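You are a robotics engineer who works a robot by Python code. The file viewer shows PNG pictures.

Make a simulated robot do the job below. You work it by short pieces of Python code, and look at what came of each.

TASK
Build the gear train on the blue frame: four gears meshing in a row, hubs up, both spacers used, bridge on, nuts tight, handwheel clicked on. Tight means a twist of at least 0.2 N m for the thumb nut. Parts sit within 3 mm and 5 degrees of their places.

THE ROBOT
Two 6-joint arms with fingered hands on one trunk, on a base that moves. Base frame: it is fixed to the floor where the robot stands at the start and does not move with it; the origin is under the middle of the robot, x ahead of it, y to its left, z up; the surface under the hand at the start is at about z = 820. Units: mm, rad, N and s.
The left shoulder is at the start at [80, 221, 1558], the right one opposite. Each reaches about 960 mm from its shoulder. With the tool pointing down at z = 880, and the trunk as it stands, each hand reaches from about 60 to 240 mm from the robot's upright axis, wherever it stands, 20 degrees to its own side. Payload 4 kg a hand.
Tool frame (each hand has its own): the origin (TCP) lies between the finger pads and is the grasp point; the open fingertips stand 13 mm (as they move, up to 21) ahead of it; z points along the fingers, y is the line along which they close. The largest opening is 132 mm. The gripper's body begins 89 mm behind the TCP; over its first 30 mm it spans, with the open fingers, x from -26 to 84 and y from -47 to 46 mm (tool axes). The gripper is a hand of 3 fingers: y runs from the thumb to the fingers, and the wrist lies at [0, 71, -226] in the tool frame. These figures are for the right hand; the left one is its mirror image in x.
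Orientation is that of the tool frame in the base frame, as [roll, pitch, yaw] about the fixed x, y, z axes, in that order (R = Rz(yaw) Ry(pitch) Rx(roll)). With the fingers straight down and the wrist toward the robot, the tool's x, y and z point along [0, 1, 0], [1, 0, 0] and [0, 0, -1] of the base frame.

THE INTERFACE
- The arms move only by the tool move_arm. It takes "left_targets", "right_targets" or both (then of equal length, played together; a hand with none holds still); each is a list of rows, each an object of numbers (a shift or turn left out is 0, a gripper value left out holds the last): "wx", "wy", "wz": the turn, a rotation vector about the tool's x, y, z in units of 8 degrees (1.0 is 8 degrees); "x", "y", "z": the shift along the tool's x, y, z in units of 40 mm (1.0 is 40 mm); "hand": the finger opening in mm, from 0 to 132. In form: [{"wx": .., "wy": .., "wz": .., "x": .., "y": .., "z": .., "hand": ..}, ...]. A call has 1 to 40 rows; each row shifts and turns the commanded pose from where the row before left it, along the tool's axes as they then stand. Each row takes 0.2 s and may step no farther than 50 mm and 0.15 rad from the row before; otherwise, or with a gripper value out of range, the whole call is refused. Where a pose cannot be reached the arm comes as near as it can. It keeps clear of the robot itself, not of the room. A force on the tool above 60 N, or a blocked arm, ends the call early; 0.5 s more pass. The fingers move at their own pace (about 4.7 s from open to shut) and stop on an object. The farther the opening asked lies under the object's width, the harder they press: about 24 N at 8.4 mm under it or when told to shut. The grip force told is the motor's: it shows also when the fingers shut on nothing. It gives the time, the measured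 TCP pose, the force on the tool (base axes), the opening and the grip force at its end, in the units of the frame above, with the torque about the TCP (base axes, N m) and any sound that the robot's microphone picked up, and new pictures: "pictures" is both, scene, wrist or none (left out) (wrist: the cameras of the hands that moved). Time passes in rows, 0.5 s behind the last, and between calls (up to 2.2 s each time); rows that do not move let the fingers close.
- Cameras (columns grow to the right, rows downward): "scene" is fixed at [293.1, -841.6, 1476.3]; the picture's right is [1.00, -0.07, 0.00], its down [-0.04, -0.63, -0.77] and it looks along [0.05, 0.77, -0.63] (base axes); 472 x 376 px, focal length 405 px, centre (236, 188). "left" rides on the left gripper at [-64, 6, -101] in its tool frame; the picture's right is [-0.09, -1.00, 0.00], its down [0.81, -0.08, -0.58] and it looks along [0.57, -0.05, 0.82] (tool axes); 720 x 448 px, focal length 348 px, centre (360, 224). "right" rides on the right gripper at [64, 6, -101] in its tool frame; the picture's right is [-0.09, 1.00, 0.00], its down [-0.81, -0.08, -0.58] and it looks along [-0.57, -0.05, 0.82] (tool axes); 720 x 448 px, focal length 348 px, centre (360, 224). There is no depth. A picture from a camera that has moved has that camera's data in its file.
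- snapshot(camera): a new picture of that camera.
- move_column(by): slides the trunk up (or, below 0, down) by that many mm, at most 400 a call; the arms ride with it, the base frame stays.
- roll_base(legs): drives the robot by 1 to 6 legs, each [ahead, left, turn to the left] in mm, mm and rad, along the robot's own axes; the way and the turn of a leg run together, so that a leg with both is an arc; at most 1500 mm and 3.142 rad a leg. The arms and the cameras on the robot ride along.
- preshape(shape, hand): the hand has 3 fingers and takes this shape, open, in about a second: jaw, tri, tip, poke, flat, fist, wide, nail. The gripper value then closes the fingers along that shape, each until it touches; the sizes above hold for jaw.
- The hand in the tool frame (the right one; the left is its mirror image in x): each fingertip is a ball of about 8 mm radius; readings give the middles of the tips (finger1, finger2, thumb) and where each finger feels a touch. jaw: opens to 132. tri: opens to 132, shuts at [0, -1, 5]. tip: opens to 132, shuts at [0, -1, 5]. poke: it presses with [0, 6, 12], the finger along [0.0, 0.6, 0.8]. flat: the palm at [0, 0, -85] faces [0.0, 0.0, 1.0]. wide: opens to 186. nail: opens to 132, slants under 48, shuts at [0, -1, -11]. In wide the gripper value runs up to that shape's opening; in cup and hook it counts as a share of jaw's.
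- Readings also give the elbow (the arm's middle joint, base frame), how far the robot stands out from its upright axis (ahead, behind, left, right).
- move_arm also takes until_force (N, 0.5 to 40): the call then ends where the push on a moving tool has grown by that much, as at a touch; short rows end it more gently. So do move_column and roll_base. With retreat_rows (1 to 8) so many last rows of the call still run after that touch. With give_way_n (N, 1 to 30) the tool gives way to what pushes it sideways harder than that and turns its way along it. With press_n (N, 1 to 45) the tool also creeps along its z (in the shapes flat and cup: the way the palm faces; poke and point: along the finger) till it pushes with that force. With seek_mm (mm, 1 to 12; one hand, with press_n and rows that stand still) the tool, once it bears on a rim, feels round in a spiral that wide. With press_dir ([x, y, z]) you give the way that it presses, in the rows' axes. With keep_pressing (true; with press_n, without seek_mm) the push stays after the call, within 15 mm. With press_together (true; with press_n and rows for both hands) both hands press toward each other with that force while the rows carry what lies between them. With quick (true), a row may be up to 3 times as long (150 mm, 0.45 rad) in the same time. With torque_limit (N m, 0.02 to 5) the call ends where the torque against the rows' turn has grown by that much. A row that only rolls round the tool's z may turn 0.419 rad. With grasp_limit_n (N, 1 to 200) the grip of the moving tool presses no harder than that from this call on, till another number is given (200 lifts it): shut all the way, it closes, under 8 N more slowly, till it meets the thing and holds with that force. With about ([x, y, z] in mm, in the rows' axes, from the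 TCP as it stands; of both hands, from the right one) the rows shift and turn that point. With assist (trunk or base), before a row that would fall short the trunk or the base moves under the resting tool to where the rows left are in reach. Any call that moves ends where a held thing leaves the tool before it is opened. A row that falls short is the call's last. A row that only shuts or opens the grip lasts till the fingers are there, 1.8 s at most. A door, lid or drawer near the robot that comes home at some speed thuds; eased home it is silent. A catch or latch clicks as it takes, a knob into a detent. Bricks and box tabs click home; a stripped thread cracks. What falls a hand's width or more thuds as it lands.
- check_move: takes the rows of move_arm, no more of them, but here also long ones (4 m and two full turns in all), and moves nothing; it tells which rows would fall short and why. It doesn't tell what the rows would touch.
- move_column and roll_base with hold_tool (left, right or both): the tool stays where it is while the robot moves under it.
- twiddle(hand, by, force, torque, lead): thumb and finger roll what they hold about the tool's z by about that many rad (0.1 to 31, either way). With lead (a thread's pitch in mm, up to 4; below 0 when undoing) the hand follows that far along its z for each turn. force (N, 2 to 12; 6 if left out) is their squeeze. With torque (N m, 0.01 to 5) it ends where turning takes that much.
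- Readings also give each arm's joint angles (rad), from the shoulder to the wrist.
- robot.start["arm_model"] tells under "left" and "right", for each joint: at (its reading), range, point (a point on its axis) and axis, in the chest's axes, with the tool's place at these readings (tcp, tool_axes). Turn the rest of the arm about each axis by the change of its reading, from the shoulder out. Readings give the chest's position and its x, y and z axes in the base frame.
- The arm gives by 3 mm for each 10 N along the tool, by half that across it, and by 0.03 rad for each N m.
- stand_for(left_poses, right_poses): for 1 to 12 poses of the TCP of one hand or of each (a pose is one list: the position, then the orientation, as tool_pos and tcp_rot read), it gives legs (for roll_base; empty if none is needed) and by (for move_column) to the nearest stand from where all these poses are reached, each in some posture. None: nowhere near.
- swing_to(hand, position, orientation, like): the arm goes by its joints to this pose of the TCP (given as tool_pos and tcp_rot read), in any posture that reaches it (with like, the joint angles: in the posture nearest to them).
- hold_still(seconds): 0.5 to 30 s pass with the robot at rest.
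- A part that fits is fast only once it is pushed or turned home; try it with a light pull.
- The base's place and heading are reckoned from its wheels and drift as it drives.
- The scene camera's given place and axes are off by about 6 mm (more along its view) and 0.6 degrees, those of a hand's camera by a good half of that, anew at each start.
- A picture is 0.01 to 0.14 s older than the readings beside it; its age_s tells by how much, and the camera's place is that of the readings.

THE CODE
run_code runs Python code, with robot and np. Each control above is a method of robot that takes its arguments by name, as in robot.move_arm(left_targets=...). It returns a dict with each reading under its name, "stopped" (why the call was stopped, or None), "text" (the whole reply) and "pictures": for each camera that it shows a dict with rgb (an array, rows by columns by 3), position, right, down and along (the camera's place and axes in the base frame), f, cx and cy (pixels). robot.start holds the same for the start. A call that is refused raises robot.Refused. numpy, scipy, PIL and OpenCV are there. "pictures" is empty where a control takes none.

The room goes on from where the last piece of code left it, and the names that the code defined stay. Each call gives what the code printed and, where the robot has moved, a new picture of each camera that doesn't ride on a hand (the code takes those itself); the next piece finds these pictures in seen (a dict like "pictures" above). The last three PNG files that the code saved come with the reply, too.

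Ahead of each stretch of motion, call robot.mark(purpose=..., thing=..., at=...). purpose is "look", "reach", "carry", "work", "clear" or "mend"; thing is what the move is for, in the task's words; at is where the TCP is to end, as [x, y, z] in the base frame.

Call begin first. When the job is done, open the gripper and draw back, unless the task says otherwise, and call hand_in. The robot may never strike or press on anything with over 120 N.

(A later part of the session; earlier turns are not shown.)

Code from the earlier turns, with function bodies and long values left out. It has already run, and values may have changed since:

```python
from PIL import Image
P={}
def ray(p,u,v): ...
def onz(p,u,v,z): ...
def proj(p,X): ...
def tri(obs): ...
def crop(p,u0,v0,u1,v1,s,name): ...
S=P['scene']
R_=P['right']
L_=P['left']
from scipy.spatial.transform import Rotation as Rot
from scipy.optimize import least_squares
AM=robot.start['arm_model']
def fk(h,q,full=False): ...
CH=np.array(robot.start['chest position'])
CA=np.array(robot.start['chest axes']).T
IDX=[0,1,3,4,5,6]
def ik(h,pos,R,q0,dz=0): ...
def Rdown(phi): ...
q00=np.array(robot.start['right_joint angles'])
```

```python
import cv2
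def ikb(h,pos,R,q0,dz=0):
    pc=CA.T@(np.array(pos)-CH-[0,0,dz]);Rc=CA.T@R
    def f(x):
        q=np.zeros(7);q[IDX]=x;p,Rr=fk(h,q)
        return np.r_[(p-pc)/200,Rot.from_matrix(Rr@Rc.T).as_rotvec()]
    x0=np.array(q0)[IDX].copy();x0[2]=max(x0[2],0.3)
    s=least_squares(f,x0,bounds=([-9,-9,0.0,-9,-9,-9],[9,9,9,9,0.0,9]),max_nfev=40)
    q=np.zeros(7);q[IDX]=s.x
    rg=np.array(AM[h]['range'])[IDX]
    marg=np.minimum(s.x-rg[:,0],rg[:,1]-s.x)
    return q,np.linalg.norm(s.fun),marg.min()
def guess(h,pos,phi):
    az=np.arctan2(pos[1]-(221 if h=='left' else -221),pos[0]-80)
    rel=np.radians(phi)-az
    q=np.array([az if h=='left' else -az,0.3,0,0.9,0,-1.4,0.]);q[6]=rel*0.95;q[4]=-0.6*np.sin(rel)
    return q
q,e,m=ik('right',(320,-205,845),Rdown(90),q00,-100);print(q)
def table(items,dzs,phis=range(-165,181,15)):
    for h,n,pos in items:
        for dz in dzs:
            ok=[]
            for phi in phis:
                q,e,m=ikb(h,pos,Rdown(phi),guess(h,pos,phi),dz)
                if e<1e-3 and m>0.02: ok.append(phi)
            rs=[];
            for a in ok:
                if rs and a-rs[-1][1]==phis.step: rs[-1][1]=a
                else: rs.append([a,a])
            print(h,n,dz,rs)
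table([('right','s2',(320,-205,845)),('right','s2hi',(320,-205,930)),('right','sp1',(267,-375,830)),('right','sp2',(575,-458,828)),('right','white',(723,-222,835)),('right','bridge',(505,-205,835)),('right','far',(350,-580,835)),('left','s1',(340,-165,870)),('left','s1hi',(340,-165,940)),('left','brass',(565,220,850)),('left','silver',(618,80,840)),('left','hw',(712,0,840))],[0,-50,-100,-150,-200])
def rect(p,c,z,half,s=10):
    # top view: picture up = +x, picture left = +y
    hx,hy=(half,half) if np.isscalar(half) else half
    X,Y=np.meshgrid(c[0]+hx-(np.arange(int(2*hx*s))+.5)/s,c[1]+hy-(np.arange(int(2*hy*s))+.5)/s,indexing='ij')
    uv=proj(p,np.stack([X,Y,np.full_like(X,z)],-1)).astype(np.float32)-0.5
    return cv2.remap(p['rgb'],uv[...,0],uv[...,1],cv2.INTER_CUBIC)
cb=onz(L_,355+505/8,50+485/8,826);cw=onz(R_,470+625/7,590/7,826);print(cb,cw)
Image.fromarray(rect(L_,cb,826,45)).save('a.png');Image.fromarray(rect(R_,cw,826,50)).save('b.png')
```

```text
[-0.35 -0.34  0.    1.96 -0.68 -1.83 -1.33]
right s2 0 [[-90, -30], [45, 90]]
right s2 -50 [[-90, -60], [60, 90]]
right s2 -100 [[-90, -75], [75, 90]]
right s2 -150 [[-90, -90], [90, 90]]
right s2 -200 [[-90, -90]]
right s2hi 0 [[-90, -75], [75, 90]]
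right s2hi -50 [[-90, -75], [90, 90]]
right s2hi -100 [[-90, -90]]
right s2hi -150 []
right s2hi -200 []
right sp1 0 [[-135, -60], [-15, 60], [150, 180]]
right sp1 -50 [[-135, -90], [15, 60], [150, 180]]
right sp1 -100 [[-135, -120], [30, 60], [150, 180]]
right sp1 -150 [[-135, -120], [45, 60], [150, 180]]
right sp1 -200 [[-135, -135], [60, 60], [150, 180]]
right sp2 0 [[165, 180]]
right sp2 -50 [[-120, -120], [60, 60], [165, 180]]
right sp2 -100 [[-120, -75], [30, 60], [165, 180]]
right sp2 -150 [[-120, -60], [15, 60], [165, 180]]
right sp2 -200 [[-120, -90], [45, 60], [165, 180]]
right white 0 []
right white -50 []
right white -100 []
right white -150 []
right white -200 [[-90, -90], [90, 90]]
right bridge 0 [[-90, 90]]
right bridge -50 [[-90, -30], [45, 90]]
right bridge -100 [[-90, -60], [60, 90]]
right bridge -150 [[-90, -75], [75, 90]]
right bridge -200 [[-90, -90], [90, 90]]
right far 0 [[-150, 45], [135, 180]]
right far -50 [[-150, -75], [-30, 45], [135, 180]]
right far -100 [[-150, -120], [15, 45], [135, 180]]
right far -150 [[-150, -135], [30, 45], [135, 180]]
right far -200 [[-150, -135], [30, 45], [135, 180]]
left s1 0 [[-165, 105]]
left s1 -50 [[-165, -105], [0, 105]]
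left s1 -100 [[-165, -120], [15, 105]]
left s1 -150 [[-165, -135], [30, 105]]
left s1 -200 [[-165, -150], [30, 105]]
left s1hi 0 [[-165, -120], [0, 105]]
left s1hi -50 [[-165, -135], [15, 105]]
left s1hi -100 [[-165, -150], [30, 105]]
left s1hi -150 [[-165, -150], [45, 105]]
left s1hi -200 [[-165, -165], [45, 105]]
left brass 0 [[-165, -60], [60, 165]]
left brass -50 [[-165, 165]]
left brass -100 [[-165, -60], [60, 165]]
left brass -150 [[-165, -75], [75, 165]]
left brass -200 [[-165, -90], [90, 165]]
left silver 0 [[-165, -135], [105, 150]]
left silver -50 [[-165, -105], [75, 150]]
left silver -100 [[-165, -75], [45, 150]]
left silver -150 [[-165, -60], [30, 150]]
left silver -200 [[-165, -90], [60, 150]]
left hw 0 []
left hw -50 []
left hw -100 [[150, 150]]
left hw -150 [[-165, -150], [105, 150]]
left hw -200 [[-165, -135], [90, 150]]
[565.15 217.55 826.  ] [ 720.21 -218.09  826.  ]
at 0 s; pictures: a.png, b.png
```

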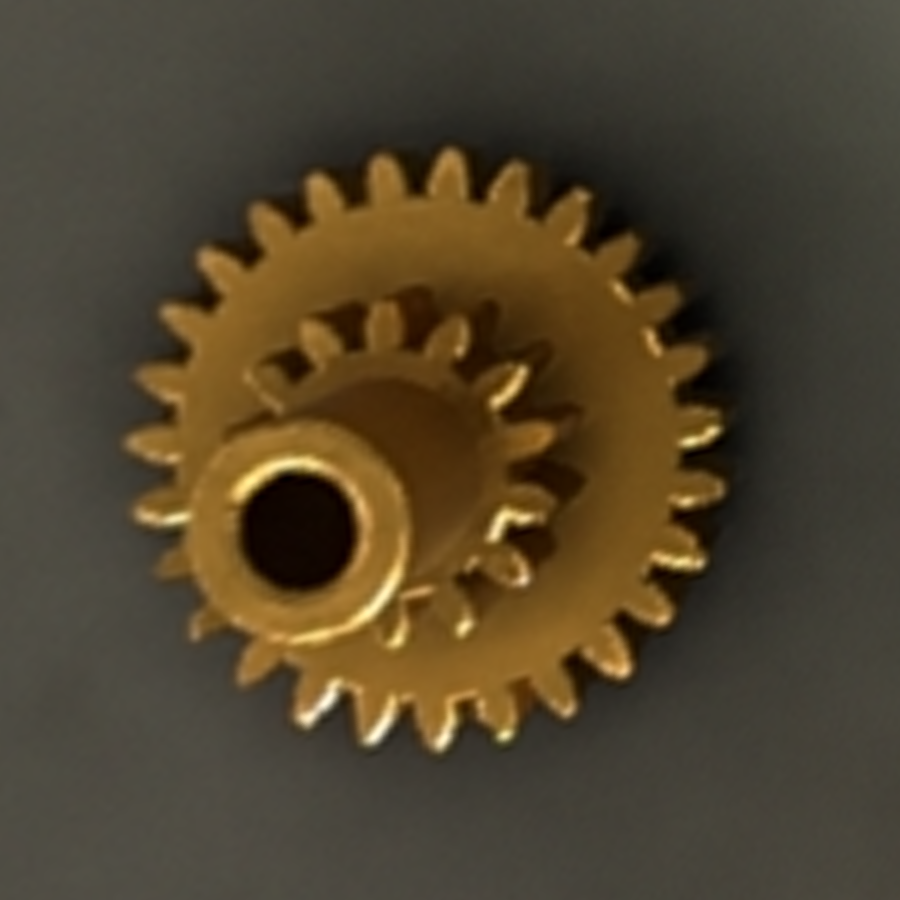

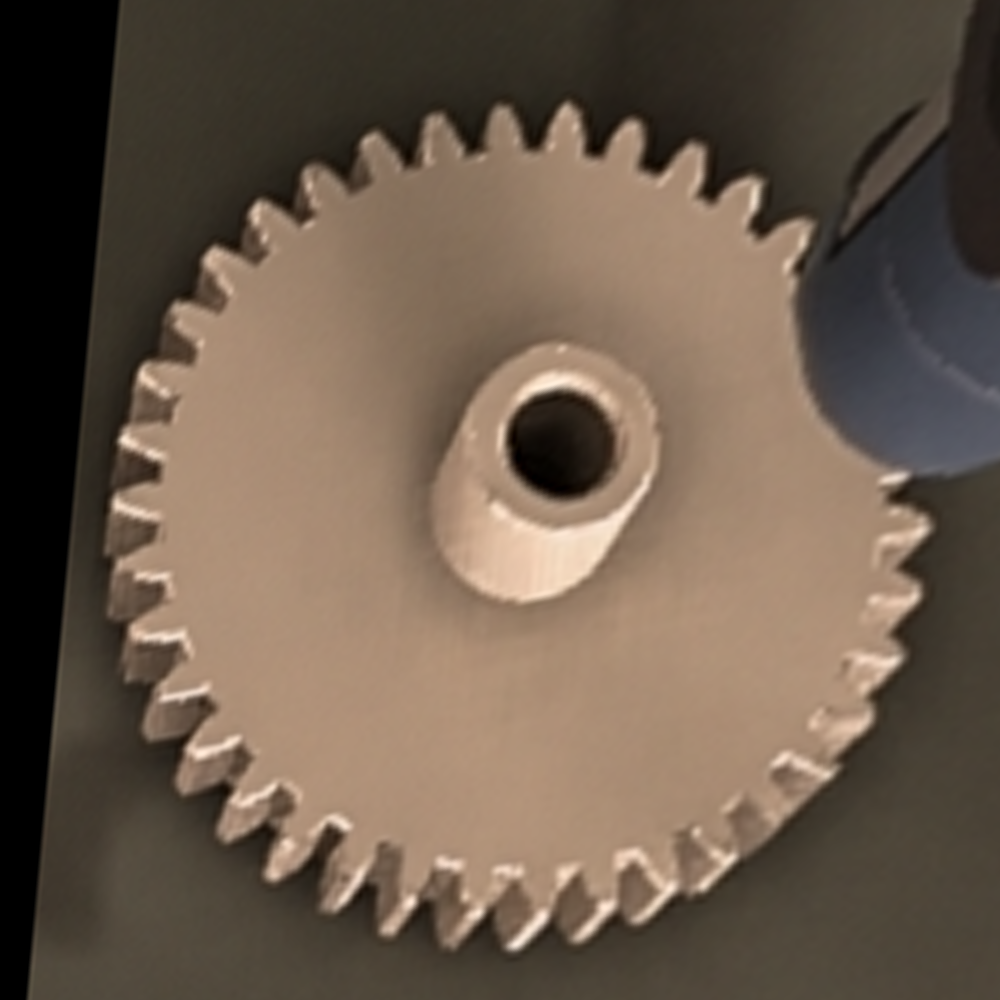

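```python
import time
def guess(h,pos,phi):
    az=np.arctan2(pos[1]-(221 if h=='left' else -221),pos[0]-80)
    rel=np.radians(phi)-az; sg=1 if h=='left' else -1
    q=np.array([sg*az,0.1,0,1.1,0,-1.4,0.]);q[6]=sg*rel*0.9;q[4]=sg*0.7*np.sin(rel)
    return q
t0=time.time()
table([('right','s2',(320,-205,845)),('right','s2hi',(320,-205,940)),('right','sp1',(267,-375,830)),('right','sp1hi',(267,-375,920)),('right','sp2',(575,-458,828)),('right','white',(723,-222,840)),('right','bridge',(505,-205,835))],[0,-80,-130,-160],range(-185,196,10))
table([('left','s1',(340,-165,870)),('left','s1hi',(340,-165,950)),('left','inhi',(330,-130,960)),('left','brass',(565,220,850)),('left','silver',(618,80,840)),('left','input',(490,110,880)),('left','hw',(712,10,840))],[0,-80,-130,-160],range(-205,186,10))
print(time.time()-t0)
```

```text
right s2 0 [[-165, -35], [45, 175]]
right s2 -80 [[-165, -65], [75, 175]]
right s2 -130 [[-165, -75], [85, 175]]
right s2 -160 [[-165, -85], [95, 175]]
right s2hi 0 [[-165, -65], [75, 175]]
right s2hi -80 [[-165, -85], [95, 175]]
right s2hi -130 [[-165, -95], [105, 175]]
right s2hi -160 [[-165, -105], [115, 175]]
right sp1 0 [[-185, -65], [-15, 135]]
right sp1 -80 [[-185, -105], [25, 135]]
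right sp1 -130 [[-185, -115], [35, 135]]
right sp1 -160 [[-185, -125], [45, 135]]
right sp1hi 0 [[-185, -105], [25, 135]]
right sp1hi -80 [[-185, -125], [45, 135]]
right sp1hi -130 [[-185, -135], [55, 125]]
right sp1hi -160 [[-185, -145], [65, 125]]
right sp2 0 [[-185, -155], [105, 145]]
right sp2 -80 [[-185, -95], [45, 145]]
right sp2 -130 [[-185, -45], [-5, 145]]
right sp2 -160 [[-185, -75], [25, 145]]
right white 0 []
right white -80 [[-175, -145], [145, 175]]
right white -130 [[-165, -115], [115, 165]]
right white -160 [[-165, -105], [105, 165]]
right bridge 0 [[-165, 175]]
right bridge -80 [[-165, -55], [55, 175]]
right bridge -130 [[-165, -65], [75, 175]]
right bridge -160 [[-165, -75], [85, 175]]
left s1 0 [[-205, 115]]
left s1 -80 [[-205, -115], [5, 115]]
left s1 -130 [[-205, -135], [15, 115]]
left s1 -160 [[-205, -135], [25, 115]]
left s1hi 0 [[-205, -115], [5, 115]]
left s1hi -80 [[-205, -135], [25, 115]]
left s1hi -130 [[-205, -145], [35, 115]]
left s1hi -160 [[-205, -155], [45, 115]]
left inhi 0 [[-205, -125], [15, 115]]
left inhi -80 [[-205, -145], [35, 115]]
left inhi -130 [[-205, -155], [45, 115]]
left inhi -160 [[-205, -155], [45, 115]]
left brass 0 [[-175, -55], [55, 175]]
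left brass -80 [[-165, -45], [45, 165]]
left brass -130 [[-165, -65], [65, 165]]
left brass -160 [[-165, -75], [75, 165]]
left silver 0 [[-185, -135], [105, 155]]
left silver -80 [[-185, -85], [55, 155]]
left silver -130 [[-185, -35], [5, 155]]
left silver -160 [[-185, -65], [35, 155]]
left input 0 [[-185, -45], [15, 155]]
left input -80 [[-185, -85], [55, 155]]
left input -130 [[-185, -95], [65, 155]]
left input -160 [[-185, -105], [75, 155]]
left hw 0 []
left hw -80 []
left hw -130 [[-185, -155], [115, 155]]
left hw -160 [[-185, -135], [105, 155]]
22.81341552734375
at 0 s; pictures: none, as the robot has not moved
```

```python
from scipy.interpolate import PchipInterpolator
last=dict(robot.start); LOG=[]; PICS=[]
def pose(h,r=None):
    r=r or last
    return np.array(r[h+'_tool_pos'],float),Rot.from_euler('xyz',r[h+'_tcp_rot']).as_matrix()
PHI={'left':0.,'right':0.}
def phi_of(h):
    R=pose(h)[1];a=np.degrees(np.arctan2(R[1,1],R[0,1]))
    return a+360*np.round((PHI[h]-a)/360)
def upd(r,hs=('left','right'),show=True):
    global last
    last={**last,**{k:v for k,v in r.items() if k!='pictures'}};LOG.append(r.get('text'))
    if show:
        if r.get('stopped'):print('STOPPED',r['stopped'])
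        for h in hs:
            p,R=pose(h)
            print(h,'t',last['t'],'pos',p,'phi %.1f'%phi_of(h),'tilt',np.degrees(R[:2,2]),'F',last[h+'_force'],'T',last[h+'_ft_torque'],'open',last[h+'_opening'],'grip',last[h+'_gripper_force'],'tips',last[h+'_fingertips'])
        known=set(robot.start.keys())
        ex={k:v for k,v in r.items() if k not in known}
        if ex:print(ex)
    return r
def rows_from(h,poses,hands=None,start=None):
    p,R=start or pose(h);rows=[]
    for i,(p1,R1) in enumerate(poses):
        d=R.T@(np.array(p1)-p)/40;w=Rot.from_matrix(R.T@R1).as_rotvec()/np.radians(8)
        row=dict(x=float(d[0]),y=float(d[1]),z=float(d[2]),wx=float(w[0]),wy=float(w[1]),wz=float(w[2]))
        if hands is not None and hands[i] is not None: row['hand']=float(hands[i])
        rows.append(row);p,R=np.array(p1,float),R1
    return rows
def path(h,wps,v=35,w=7.5,n=None,blend=25):
    # wps: [x,y,z,phi]; polyline with rounded corners, eased at both ends
    p0,R0=pose(h);W=np.array([list(p0)+[phi_of(h)]]+[list(a) for a in wps],float)
    pts=[W[0]]
    for i in range(1,len(W)-1):
        a,b,c=W[i-1],W[i],W[i+1]
        la=max(np.linalg.norm((a-b)[:3]),1e-6);lc=max(np.linalg.norm((c-b)[:3]),1e-6)
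        A=b+(a-b)*min(blend/la,.5);C=b+(c-b)*min(blend/lc,.5)
        for t in np.linspace(0,1,12):pts.append((1-t)**2*A+2*t*(1-t)*b+t*t*C)
    pts.append(W[-1]);pts=np.array(pts);d=np.diff(pts,axis=0)
    seg=np.maximum(np.linalg.norm(d[:,:3],axis=1)/v,abs(d[:,3])/w)+1e-9;s=np.r_[0,np.cumsum(seg)]
    N=n or int(np.ceil(s[-1]))+2
    wt=np.ones(N)
    if N>=5: wt[[0,-1]]=.33;wt[[1,-2]]=.7
    elif N>=3: wt[[0,-1]]=.5
    u=np.cumsum(wt)/wt.sum()*s[-1]
    Q=np.stack([np.interp(u,s,pts[:,k]) for k in range(4)],1)
    return Q
def rows_for(h,Q,hand=None,hand_at=0):
    hs=[None]*len(Q)
    if hand is not None:hs[min(hand_at,len(Q)-1)]=hand
    return rows_from(h,[(q[:3],Rdown(q[3])) for q in Q],hs)
def margins(h,Q,dz=None):
    if dz is None:dz=last['chest position'][2]-CH[2]
    q=np.array(last[h+'_joint angles']);out=[]
    for a in Q:
        q,e,m=ik(h,a[:3],Rdown(a[3]),q,dz);out.append(round(float(m),2) if e<1e-3 else -9)
    return out
def snap(c,tag=None):
    r=robot.snapshot(camera=c);p=r['pictures'][c];p['cam']=c;p['tag']=tag
    if c!='scene':p['tcp']=pose(c)
    PICS.append(p);p['id']=len(PICS)-1
    return p
def save(p,name,s=2):
    im=Image.fromarray(p['rgb']);im.resize((im.width*s,im.height*s),Image.LANCZOS).save(name)
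for c in ('scene','left','right'):
    p=P[c];p['cam']=c;p['tag']='start'
    if c!='scene':p['tcp']=pose(c)
    PICS.append(p);p['id']=len(PICS)-1
for h in ('left','right'):
    p=P[h];t,R=p['tcp'];print(R.T@(p['position']-t),(R.T@np.stack([p['right'],p['down'],p['along']],1)).T.round(4).tolist())
QR=path('right',[(592,-300,955,50),(575,-458,1050,130)],n=23,blend=80)
QL=path('left',[(590,221,955,-55),(565,220,1085,-155)],n=23,blend=80)
print(margins('right',QR));print(margins('left',QL))
rr=rows_for('right',QR,40);rl=rows_for('left',QL,45)
print(robot.check_move(left_targets=rl,right_targets=rr)['text'])
print(np.abs(np.diff(QL[:,3])).max())
```

```text
[ -66.09    6.29 -100.67] [[-0.0946, -0.9955, 0.0011], [0.8154, -0.0781, -0.5735], [0.571, -0.0534, 0.8192]]
[  65.09    5.62 -102.6 ] [[-0.0934, 0.9956, 0.0009], [-0.8135, -0.0758, -0.5766], [-0.5739, -0.0546, 0.8171]]
[0.01, 0.0, -0.0, -0.0, 0.01, 0.02, 0.04, 0.07, 0.1, 0.14, 0.19, 0.24, 0.29, 0.35, 0.41, 0.47, 0.53, 0.59, 0.64, 0.64, 0.5, 0.4, 0.35]
[0.01, -0.0, -0.01, -0.01, -0.01, 0.0, 0.02, 0.04, 0.07, 0.1, 0.14, 0.18, 0.23, 0.28, 0.33, 0.39, 0.44, 0.48, 0.52, 0.56, 0.46, 0.36, 0.32]
left hand would fall short: row 3 (row 3: joint 5 at its end (1 is at the shoulder); short by 4.0 mm and 0.122 rad; another posture of the arm reaches the last pose; with assist the robot looks for a place from which the rows are in reach)
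right hand would fall short: row 3 (row 3: joint 5 at its end (1 is at the shoulder); short by 6.0 mm and 0.052 rad; another posture of the arm reaches the last pose; with assist the robot looks for a place from which the rows are in reach)
left fingertips at the last pose, as now bent (base frame): [[490.0, 199.0, 1081.0], [500.0, 178.0, 1081.0], [630.0, 252.0, 1082.0]]
right fingertips at the last pose, as now bent (base frame): [[516.0, -409.0, 1047.0], [534.0, -393.0, 1047.0], [621.0, -515.0, 1048.0]]
7.357759157946049
at 0 s; pictures: scene
```

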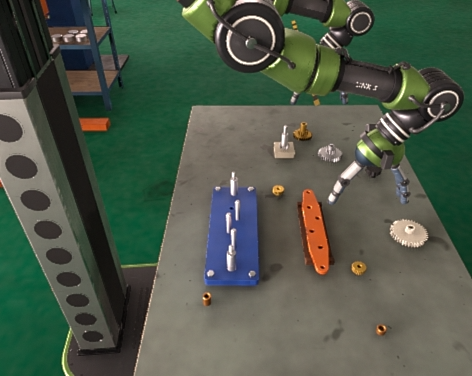

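```python
QR=path('right',[(612,-300,936,45),(575,-458,1050,130)],n=24,blend=60)
QL=path('left',[(618,221,936,-55),(565,220,1085,-155)],n=24,blend=60)
print(margins('right',QR));print(margins('left',QL))
rr=rows_for('right',QR,40);rl=rows_for('left',QL,45)
print(robot.check_move(left_targets=rl,right_targets=rr)['text'])
```

```text
[0.02, 0.03, 0.05, 0.07, 0.1, 0.12, 0.14, 0.15, 0.18, 0.2, 0.23, 0.27, 0.31, 0.36, 0.41, 0.46, 0.51, 0.56, 0.61, 0.66, 0.63, 0.5, 0.4, 0.35]
[0.02, 0.03, 0.06, 0.08, 0.1, 0.12, 0.13, 0.14, 0.15, 0.17, 0.2, 0.23, 0.27, 0.3, 0.34, 0.39, 0.43, 0.47, 0.51, 0.54, 0.57, 0.45, 0.36, 0.32]
every row is in reach
left fingertips at the last pose, as now bent (base frame): [[490.0, 199.0, 1081.0], [500.0, 178.0, 1081.0], [630.0, 252.0, 1082.0]]
right fingertips at the last pose, as now bent (base frame): [[516.0, -409.0, 1047.0], [534.0, -394.0, 1047.0], [620.0, -516.0, 1048.0]]
at 0 s; pictures: scene
```

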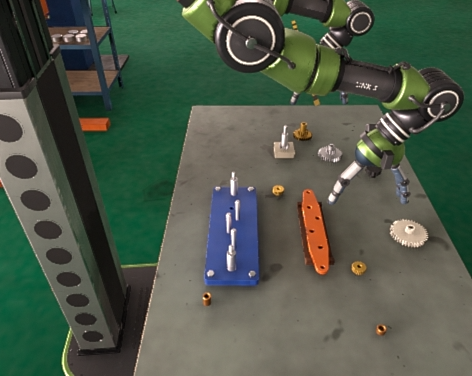

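```python
robot.mark(purpose='reach',thing='short spacer (right hand), brass gear (left hand)',at=[575,-458,835])
r=robot.move_arm(left_targets=rl,right_targets=rr);PHI.update(left=-155,right=130);upd(r);print(r['text'])
for c in ('scene','left','right'):
    p=snap(c,'hi');save(p,c+'.png',3 if c=='scene' else 2);print(p['id'])
```

```text
left t 6.3 pos [ 563.2  219.5 1084.6] phi -154.9 tilt [-0.08  0.09] F [-0.3, -0.6, 0.0] T [-0.02, -0.01, 0.01] open 44.3 grip 0.0 tips [[-12.4, 30.0, 5.0], [12.2, 30.2, 5.1], [0.2, -32.1, 4.2]]
right t 6.3 pos [ 572.9 -458.6 1053.7] phi 129.9 tilt [-0.07 -0.1 ] F [0.2, 0.6, 0.1] T [-0.02, 0.03, 0.0] open 40.3 grip 0.1 tips [[11.9, 27.9, 4.8], [-11.8, 28.2, 5.1], [0.1, -28.5, 3.8]]
{"left joints allow a turn about the tool's z of": [0.175, -1.222], "right joints allow a turn about the tool's z of": [1.396, -0.175]}
t: 6.3
left_tool_pos: [563.2, 219.5, 1084.6]
left_tcp_rot: [3.141, 0.002, -1.133]
left_force: [-0.3, -0.6, 0.0]
left_ft_torque: [-0.02, -0.01, 0.01]
left_opening: 44.3
left_gripper_force: 0.0
left_shape: jaw
left_fingertips: [[-12.4, 30.0, 5.0], [12.2, 30.2, 5.1], [0.2, -32.1, 4.2]]
left_joint angles: [-0.077, 0.15, 0.0, 1.885, -0.328, -1.41, -2.681]
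left_elbow: [172.1, 215.8, 1190.6]
right_tool_pos: [572.9, -458.6, 1053.7]
right_tcp_rot: [-3.141, -0.002, -2.446]
right_force: [0.2, 0.6, 0.1]
right_ft_torque: [-0.02, 0.03, 0.0]
right_opening: 40.3
right_gripper_force: 0.1
right_shape: jaw
right_fingertips: [[11.9, 27.9, 4.8], [-11.8, 28.2, 5.1], [0.1, -28.5, 3.8]]
right_joint angles: [0.389, 0.29, 0.0, 1.597, -0.321, -1.264, -2.656]
right_elbow: [211.4, -271.4, 1209.1]
left joints allow a turn about the tool's z of: [0.175, -1.222]
right joints allow a turn about the tool's z of: [1.396, -0.175]
trunk travel left (down, up): [-811.0, 29.0]
robot x, y, heading: [-0.6, 2.5, 0.003]
stands out: [630.0, 290.0, 301.0, 518.0]
chest position: [5.6, -1.6, 1558.5]
chest axes: [[1.0, 0.0, -0.0024], [0.0, 1.0, 0.0005], [0.0024, -0.0005, 1.0]]
3
4
5
at 6 s; pictures: scene, scene.png, left.png, right.png
```

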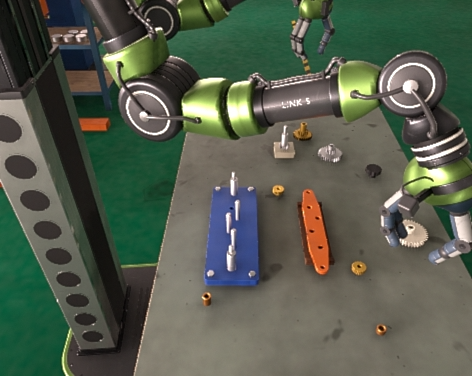

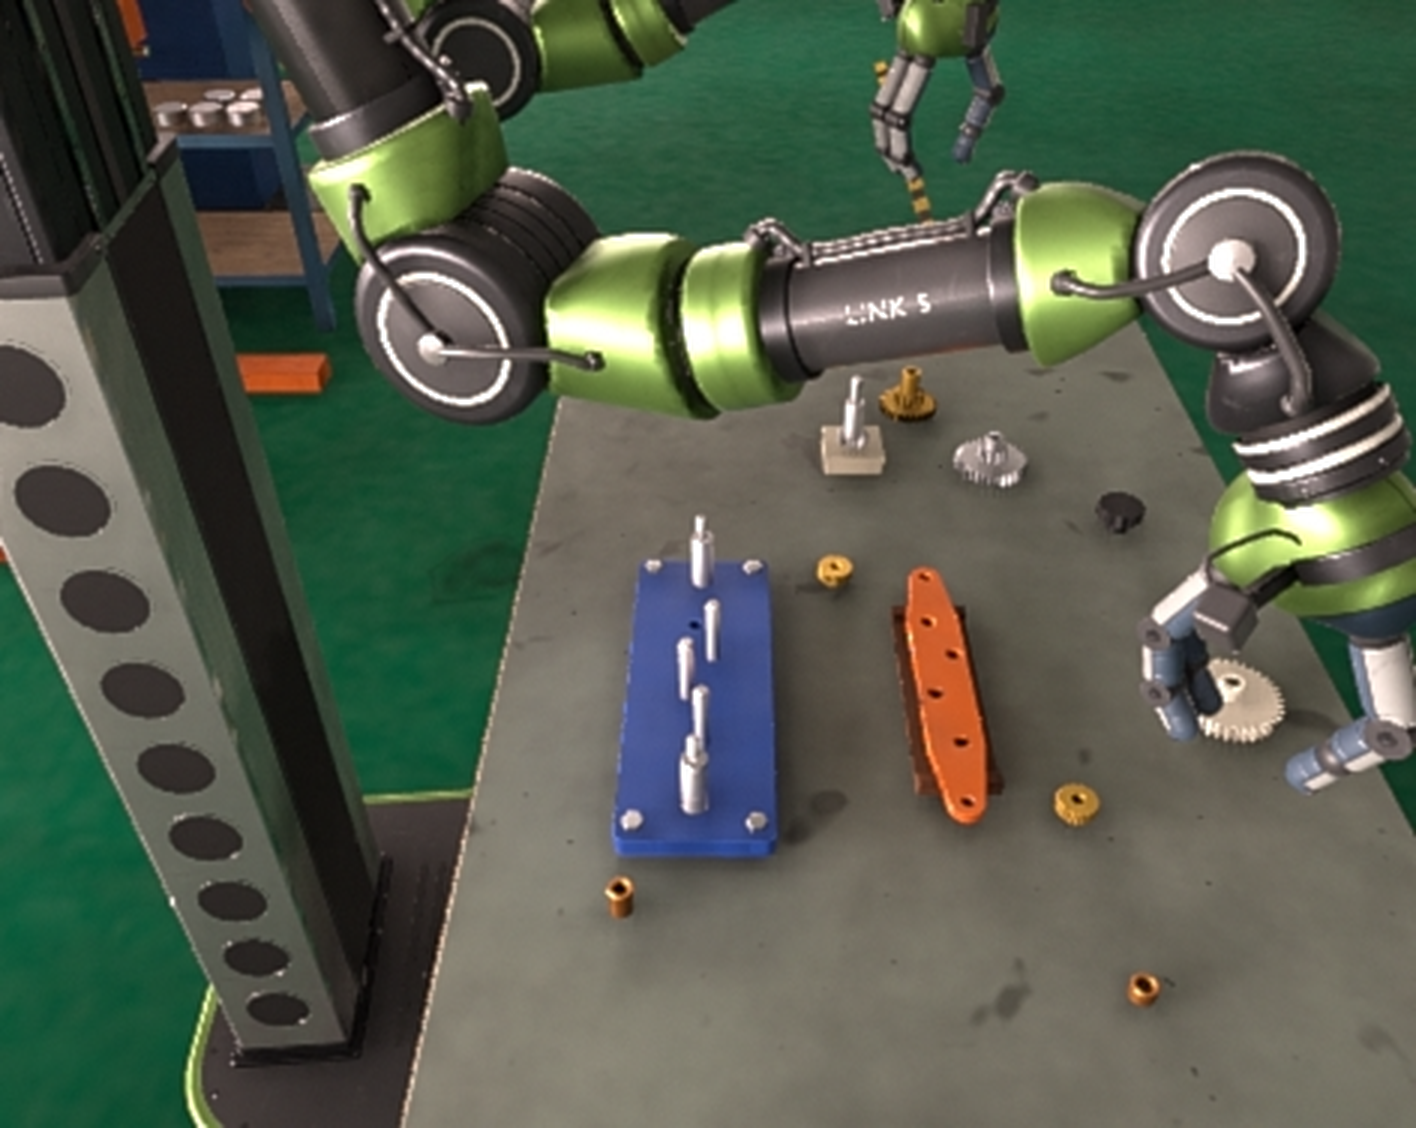

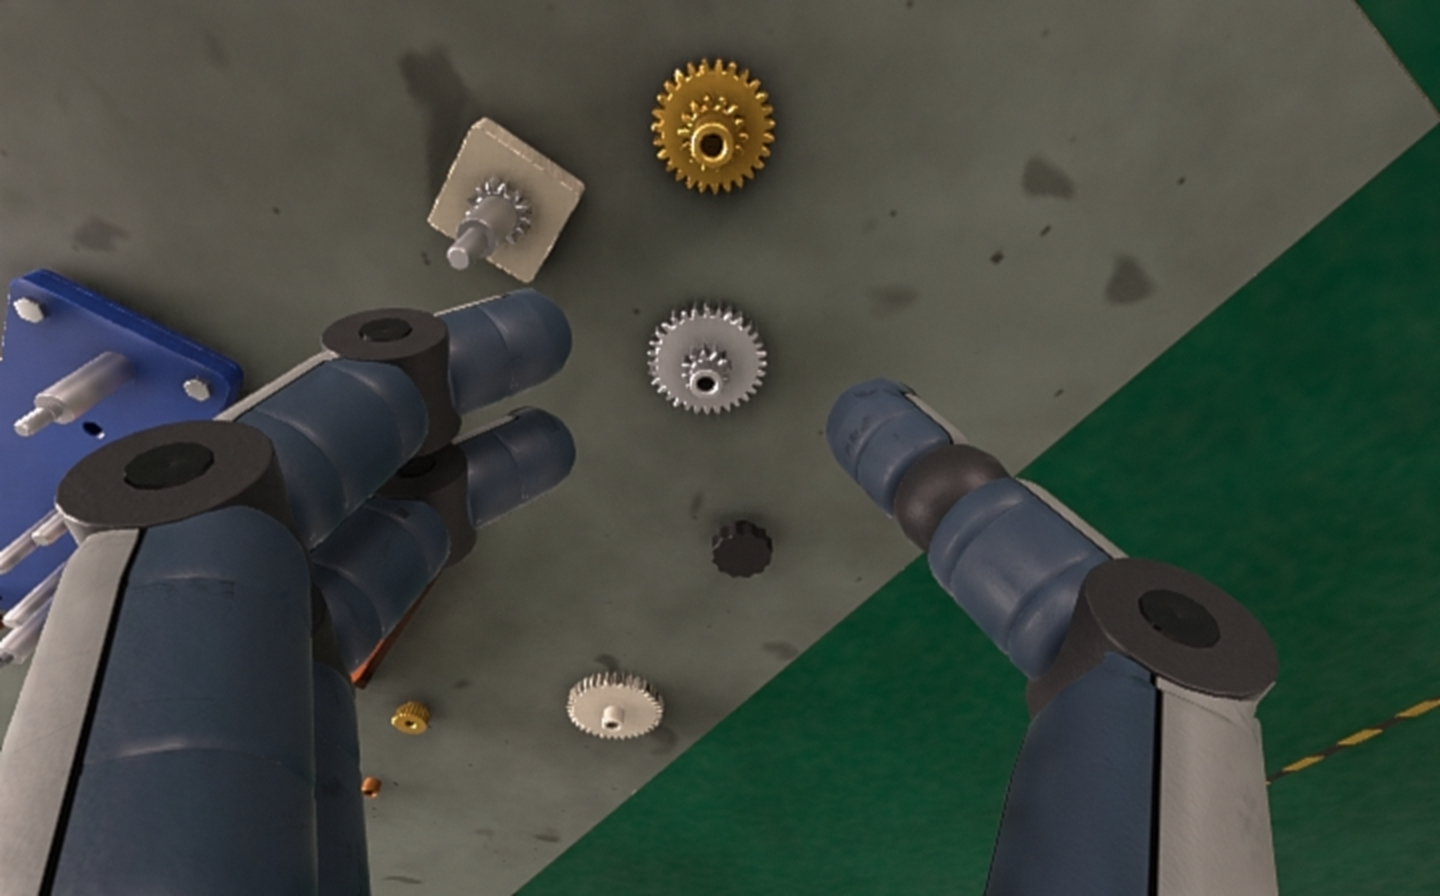

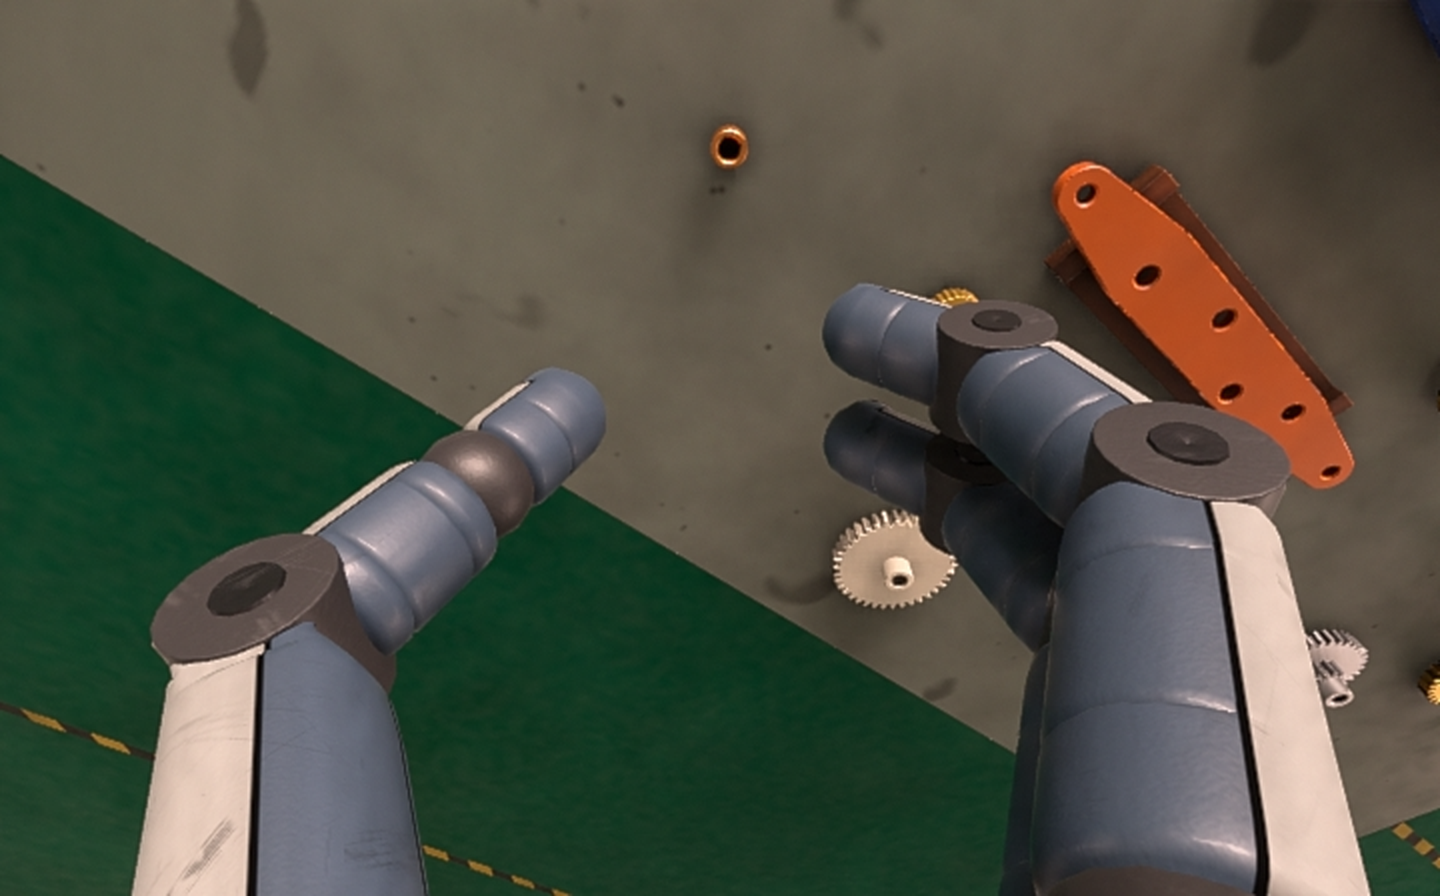

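```python
robot.mark(purpose='reach',thing='short spacer',at=[573,-458,835])
r=robot.move_column(by=-130);upd(r);print(last['chest position'],last['robot x, y, heading'])
for c in ('left','right'):
    p=snap(c,'lo');save(p,c+'.png',2);print(p['id'])
for p in PICS:
    if p['cam']!='scene':
        t,R=p['tcp'];print(p['cam'],R.T@(p['position']-t),(R.T@np.stack([p['right'],p['down'],p['along']],1)).T.round(4).tolist())
```

```text
left t 8.5 pos [562.6 218.2 955.7] phi -154.9 tilt [-0.08  0.09] F [0.1, 0.8, 0.7] T [0.0, 0.02, 0.04] open 44.3 grip 0.1 tips [[-12.4, 30.0, 5.0], [12.2, 30.2, 5.1], [0.2, -32.1, 4.2]]
right t 8.5 pos [ 572.3 -456.8  923.9] phi 129.9 tilt [-0.07 -0.1 ] F [0.6, 0.4, 0.0] T [-0.01, -0.01, 0.0] open 40.3 grip 0.1 tips [[11.9, 27.9, 4.8], [-11.8, 28.2, 5.1], [0.1, -28.5, 3.8]]
[3.3, -0.9, 1427.7] [-0.6, 2.5, 0.003]
6
7
left [ -66.09    6.29 -100.67] [[-0.0946, -0.9955, 0.0011], [0.8154, -0.0781, -0.5735], [0.571, -0.0534, 0.8192]]
right [  65.09    5.62 -102.6 ] [[-0.0934, 0.9956, 0.0009], [-0.8135, -0.0758, -0.5766], [-0.5739, -0.0546, 0.8171]]
left [ -63.01    8.98 -102.37] [[-0.0922, -0.9957, -0.0004], [0.8159, -0.0753, -0.5733], [0.5708, -0.0532, 0.8193]]
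right [  63.39    7.1  -100.18] [[-0.0924, 0.9957, -0.0001], [-0.8146, -0.0757, -0.5751], [-0.5725, -0.0531, 0.8182]]
left [ -63.62    6.04 -101.47] [[-0.094, -0.9955, -0.0022], [0.8137, -0.0756, -0.5764], [0.5738, -0.0561, 0.8171]]
right [  64.83    4.91 -100.87] [[-0.0922, 0.9957, -0.0023], [-0.8134, -0.0768, -0.5766], [-0.5744, -0.0514, 0.817]]
at 8 s; pictures: scene, left.png, right.png
```

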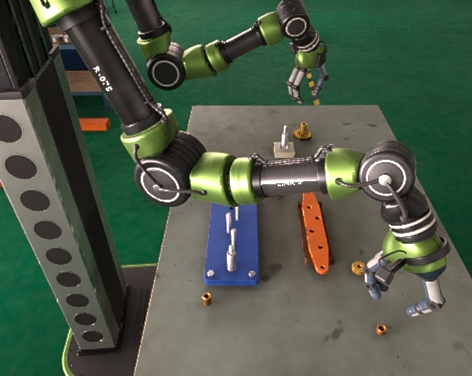

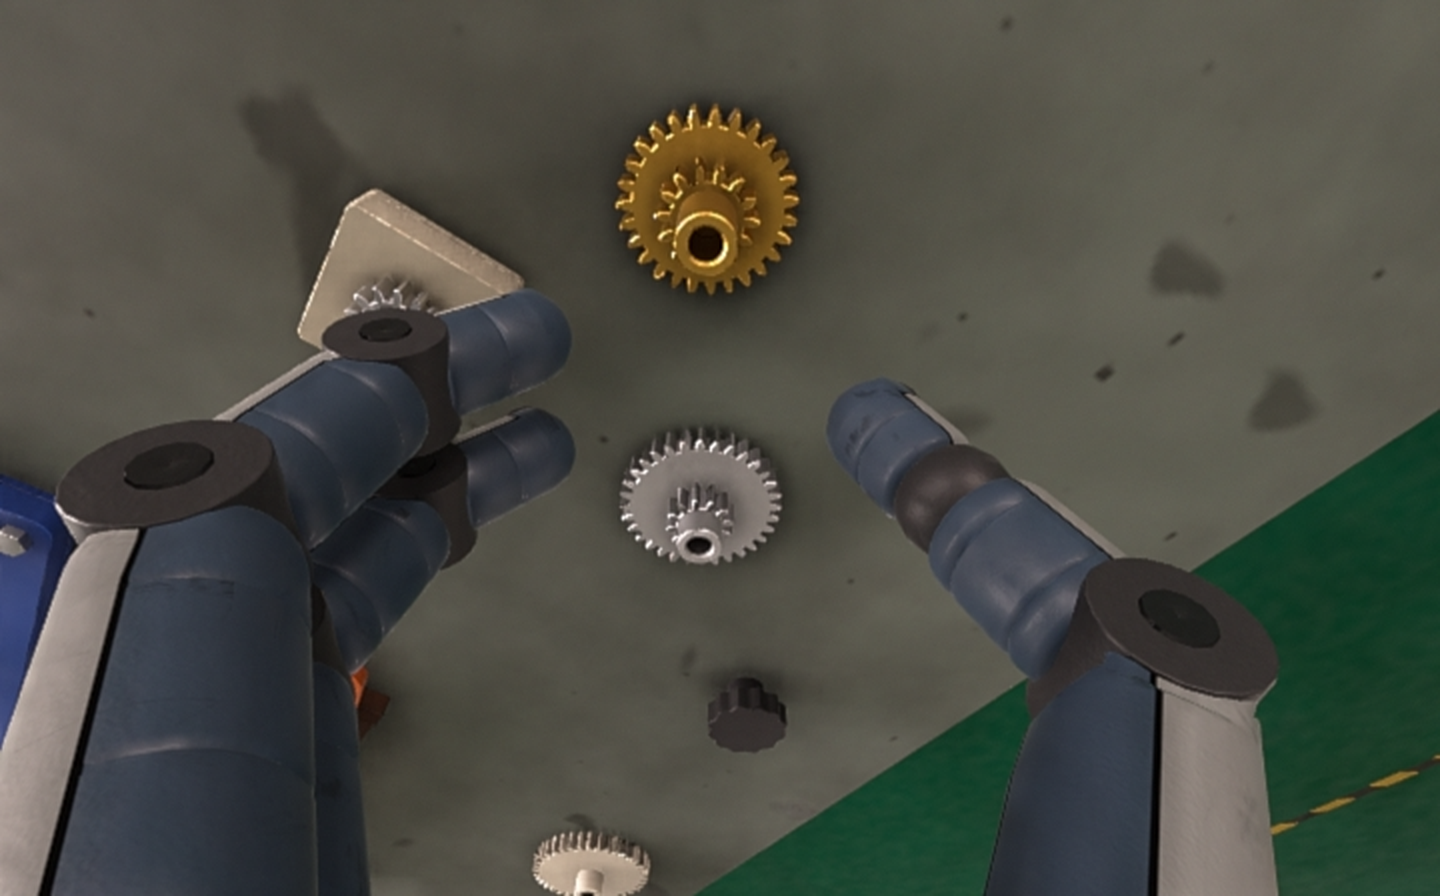

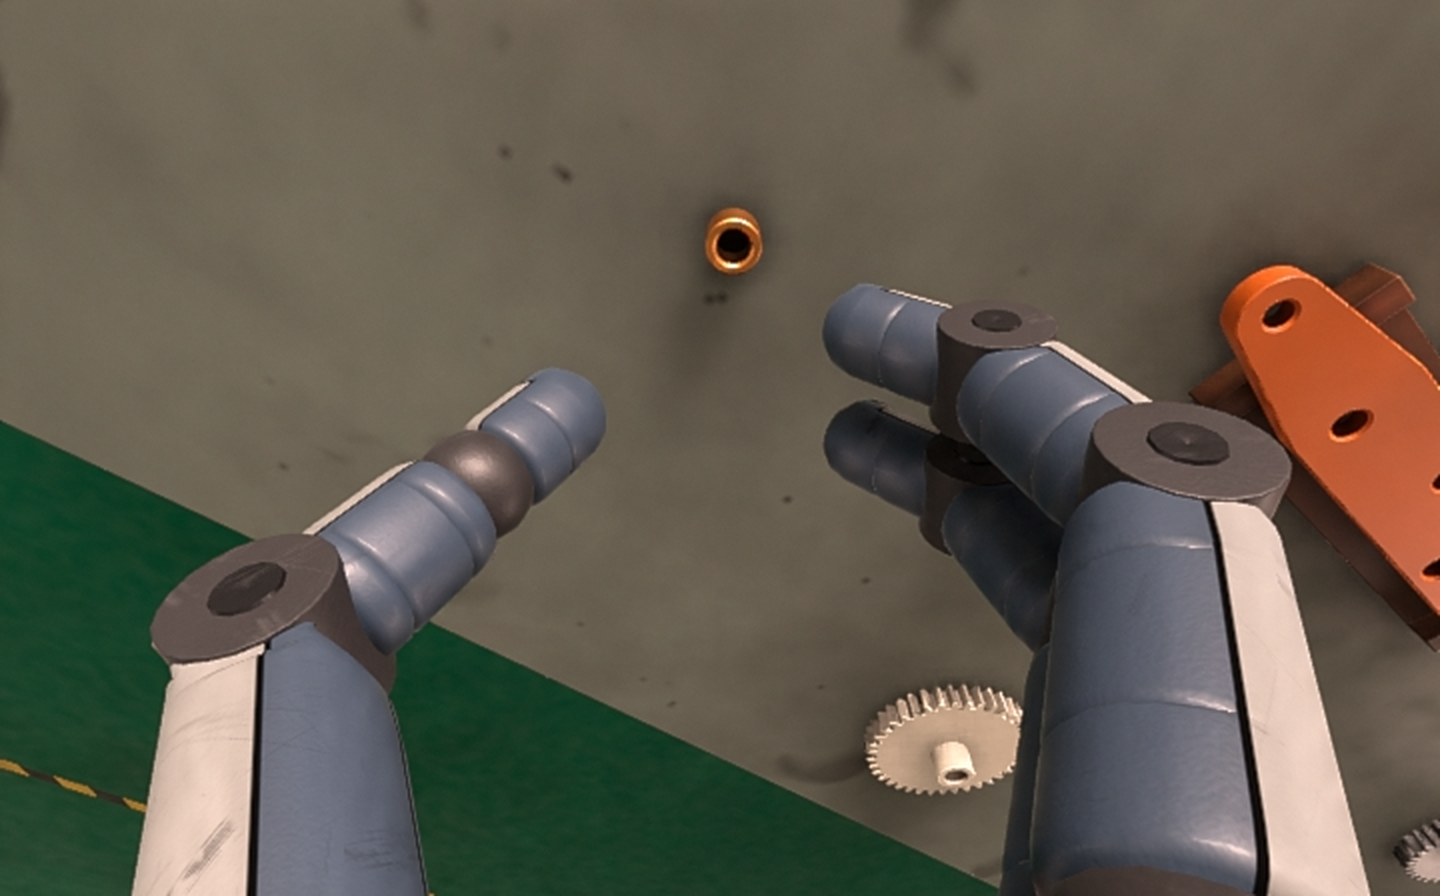

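```python
from scipy import ndimage as ndi
def gray(p):
    if 'g' not in p: p['g']=p['rgb'].astype(float).mean(2)
    return p['g']
def specks(p,thr=0.022):
    g=np.log(gray(p)+5);rgb=ndi.gaussian_filter(p['rgb'].astype(float),(1,1,0))
    d=ndi.gaussian_filter(g,4)-ndi.gaussian_filter(g,1.3)
    mx=(d==ndi.maximum_filter(d,7))&(d>thr)
    out=[]
    for v,u in zip(*np.nonzero(mx)):
        if u<10 or v<10 or u>=g.shape[1]-10 or v>=g.shape[0]-10: continue
        ang=np.linspace(0,2*np.pi,24,endpoint=False)
        ring=ndi.map_coordinates(g,[v+8*np.sin(ang),u+8*np.cos(ang)],order=1)
        A=np.c_[np.ones(24),8*np.cos(ang),8*np.sin(ang)];co=np.linalg.lstsq(A,ring,rcond=None)[0]
        if (ring-A@co).std()>0.022 or np.hypot(co[1],co[2])>0.012: continue
        c=rgb[v+7,u]
        if not(c[0]>c[2]*1.03 and c[0]<c[1]*1.25 and c[0]>c[1]*0.95): continue
        yy,xx=np.mgrid[-7:8,-7:8];w=co[0]+co[1]*xx+co[2]*yy-ndi.gaussian_filter(g[v-10:v+11,u-10:u+11],0.7)[3:-3,3:-3]
        w=np.clip(w-0.3*w[7,7],0,None);lab,_=ndi.label(w>0);w=w*(lab==lab[7,7])
        if w.sum()<=0:continue
        uu,vv=u+.5+(w*xx).sum()/w.sum(),v+.5+(w*yy).sum()/w.sum()
        X=onz(p,uu,vv,820)
        if 170<X[0]<830 and abs(X[1])<800: out.append((uu,vv,X,d[v,u]))
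    return out
for p in PICS:
    if p['cam']=='scene':continue
    print(p['id'],p['cam'],[(round(u*2),round(v*2),X[:2].round(0).tolist()) for u,v,X,s in specks(p)])
```

```text
1 left [(161, 54, [762.0, 191.0]), (373, 97, [704.0, 197.0]), (372, 106, [705.0, 199.0]), (528, 191, [661.0, 219.0]), (510, 224, [668.0, 230.0]), (1090, 260, [478.0, 224.0]), (1398, 292, [370.0, 225.0]), (1241, 330, [416.0, 243.0]), (887, 342, [538.0, 259.0]), (800, 352, [568.0, 266.0]), (1035, 370, [482.0, 265.0]), (843, 397, [549.0, 284.0]), (381, 404, [721.0, 303.0]), (661, 434, [616.0, 307.0]), (1364, 435, [345.0, 281.0]), (1328, 453, [354.0, 291.0]), (508, 469, [676.0, 329.0]), (950, 552, [487.0, 357.0]), (880, 580, [514.0, 377.0]), (1043, 579, [441.0, 369.0]), (1360, 605, [287.0, 372.0]), (909, 608, [496.0, 393.0]), (1415, 641, [246.0, 393.0]), (1286, 826, [208.0, 568.0]), (1279, 848, [197.0, 595.0])]
2 right [(218, 304, [424.0, -237.0]), (1070, 380, [723.0, -294.0]), (212, 441, [393.0, -292.0]), (886, 458, [657.0, -324.0]), (845, 558, [641.0, -378.0]), (593, 567, [528.0, -374.0]), (377, 577, [429.0, -371.0]), (1078, 593, [749.0, -410.0]), (405, 648, [425.0, -420.0]), (1055, 708, [755.0, -500.0]), (848, 720, [644.0, -501.0]), (737, 730, [583.0, -504.0]), (1061, 729, [761.0, -520.0]), (958, 739, [706.0, -524.0]), (982, 741, [719.0, -527.0]), (1005, 754, [734.0, -542.0]), (704, 761, [562.0, -533.0]), (515, 778, [448.0, -542.0]), (719, 779, [568.0, -553.0]), (574, 854, [463.0, -638.0]), (592, 859, [473.0, -646.0])]
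4 left [(1046, 33, [669.0, 325.0]), (63, 101, [285.0, 68.0]), (1073, 140, [714.0, 299.0]), (1182, 181, [776.0, 313.0]), (276, 211, [383.0, 65.0]), (893, 214, [660.0, 226.0]), (870, 226, [654.0, 215.0]), (1046, 231, [736.0, 260.0]), (997, 258, [724.0, 236.0]), (426, 259, [458.0, 79.0]), (636, 311, [569.0, 109.0]), (1059, 393, [816.0, 192.0]), (859, 579, [807.0, 2.0]), (729, 611, [741.0, -77.0]), (503, 625, [597.0, -180.0]), (516, 629, [607.0, -178.0]), (462, 684, [593.0, -267.0]), (479, 725, [624.0, -315.0]), (485, 832, [694.0, -495.0]), (549, 838, [756.0, -473.0]), (497, 852, [719.0, -528.0])]
5 right [(874, 39, [505.0, -426.0]), (582, 87, [590.0, -518.0]), (619, 102, [586.0, -501.0]), (923, 170, [532.0, -373.0]), (562, 222, [647.0, -498.0]), (410, 252, [702.0, -553.0]), (469, 298, [708.0, -519.0]), (451, 313, [721.0, -524.0]), (412, 320, [736.0, -539.0]), (531, 320, [701.0, -488.0]), (768, 347, [644.0, -377.0]), (434, 378, [763.0, -517.0]), (473, 388, [757.0, -497.0]), (617, 454, [751.0, -409.0]), (662, 505, [768.0, -367.0]), (1361, 504, [522.0, -10.0]), (681, 507, [763.0, -356.0]), (797, 512, [725.0, -294.0]), (1316, 523, [546.0, -17.0]), (684, 528, [777.0, -345.0]), (1321, 553, [558.0, 11.0]), (1395, 603, [555.0, 99.0]), (987, 713, [805.0, -39.0]), (1368, 722, [638.0, 224.0]), (1393, 768, [660.0, 308.0]), (1397, 792, [678.0, 351.0])]
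6 left [(1007, 24, [611.0, 302.0]), (695, 28, [533.0, 255.0]), (458, 30, [473.0, 220.0]), (793, 65, [563.0, 262.0]), (1208, 68, [671.0, 325.0]), (1230, 219, [716.0, 299.0]), (1379, 274, [779.0, 313.0]), (89, 313, [385.0, 65.0]), (963, 317, [662.0, 226.0]), (928, 333, [656.0, 214.0]), (1177, 339, [738.0, 260.0]), (1104, 374, [726.0, 236.0]), (604, 440, [572.0, 109.0]), (1171, 536, [819.0, 192.0]), (851, 581, [709.0, 94.0]), (894, 739, [810.0, 1.0]), (729, 771, [744.0, -78.0]), (607, 793, [690.0, -140.0]), (778, 807, [794.0, -98.0]), (404, 842, [596.0, -269.0])]
7 right [(503, 41, [565.0, -530.0]), (917, 41, [505.0, -443.0]), (964, 81, [505.0, -426.0]), (626, 125, [564.0, -494.0]), (505, 152, [589.0, -518.0]), (565, 175, [585.0, -502.0]), (1023, 271, [531.0, -373.0]), (488, 341, [646.0, -499.0]), (270, 381, [701.0, -553.0]), (361, 439, [707.0, -520.0]), (338, 458, [720.0, -524.0]), (283, 467, [735.0, -540.0]), (788, 500, [643.0, -378.0]), (866, 581, [659.0, -324.0]), (491, 591, [753.0, -450.0]), (581, 624, [750.0, -409.0]), (1363, 669, [572.0, -95.0]), (643, 679, [768.0, -367.0]), (669, 683, [764.0, -355.0]), (821, 687, [725.0, -294.0]), (672, 704, [776.0, -345.0]), (1371, 775, [616.0, -1.0]), (1409, 794, [615.0, 36.0])]
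at 8 s; pictures: none, as the robot has not moved
```

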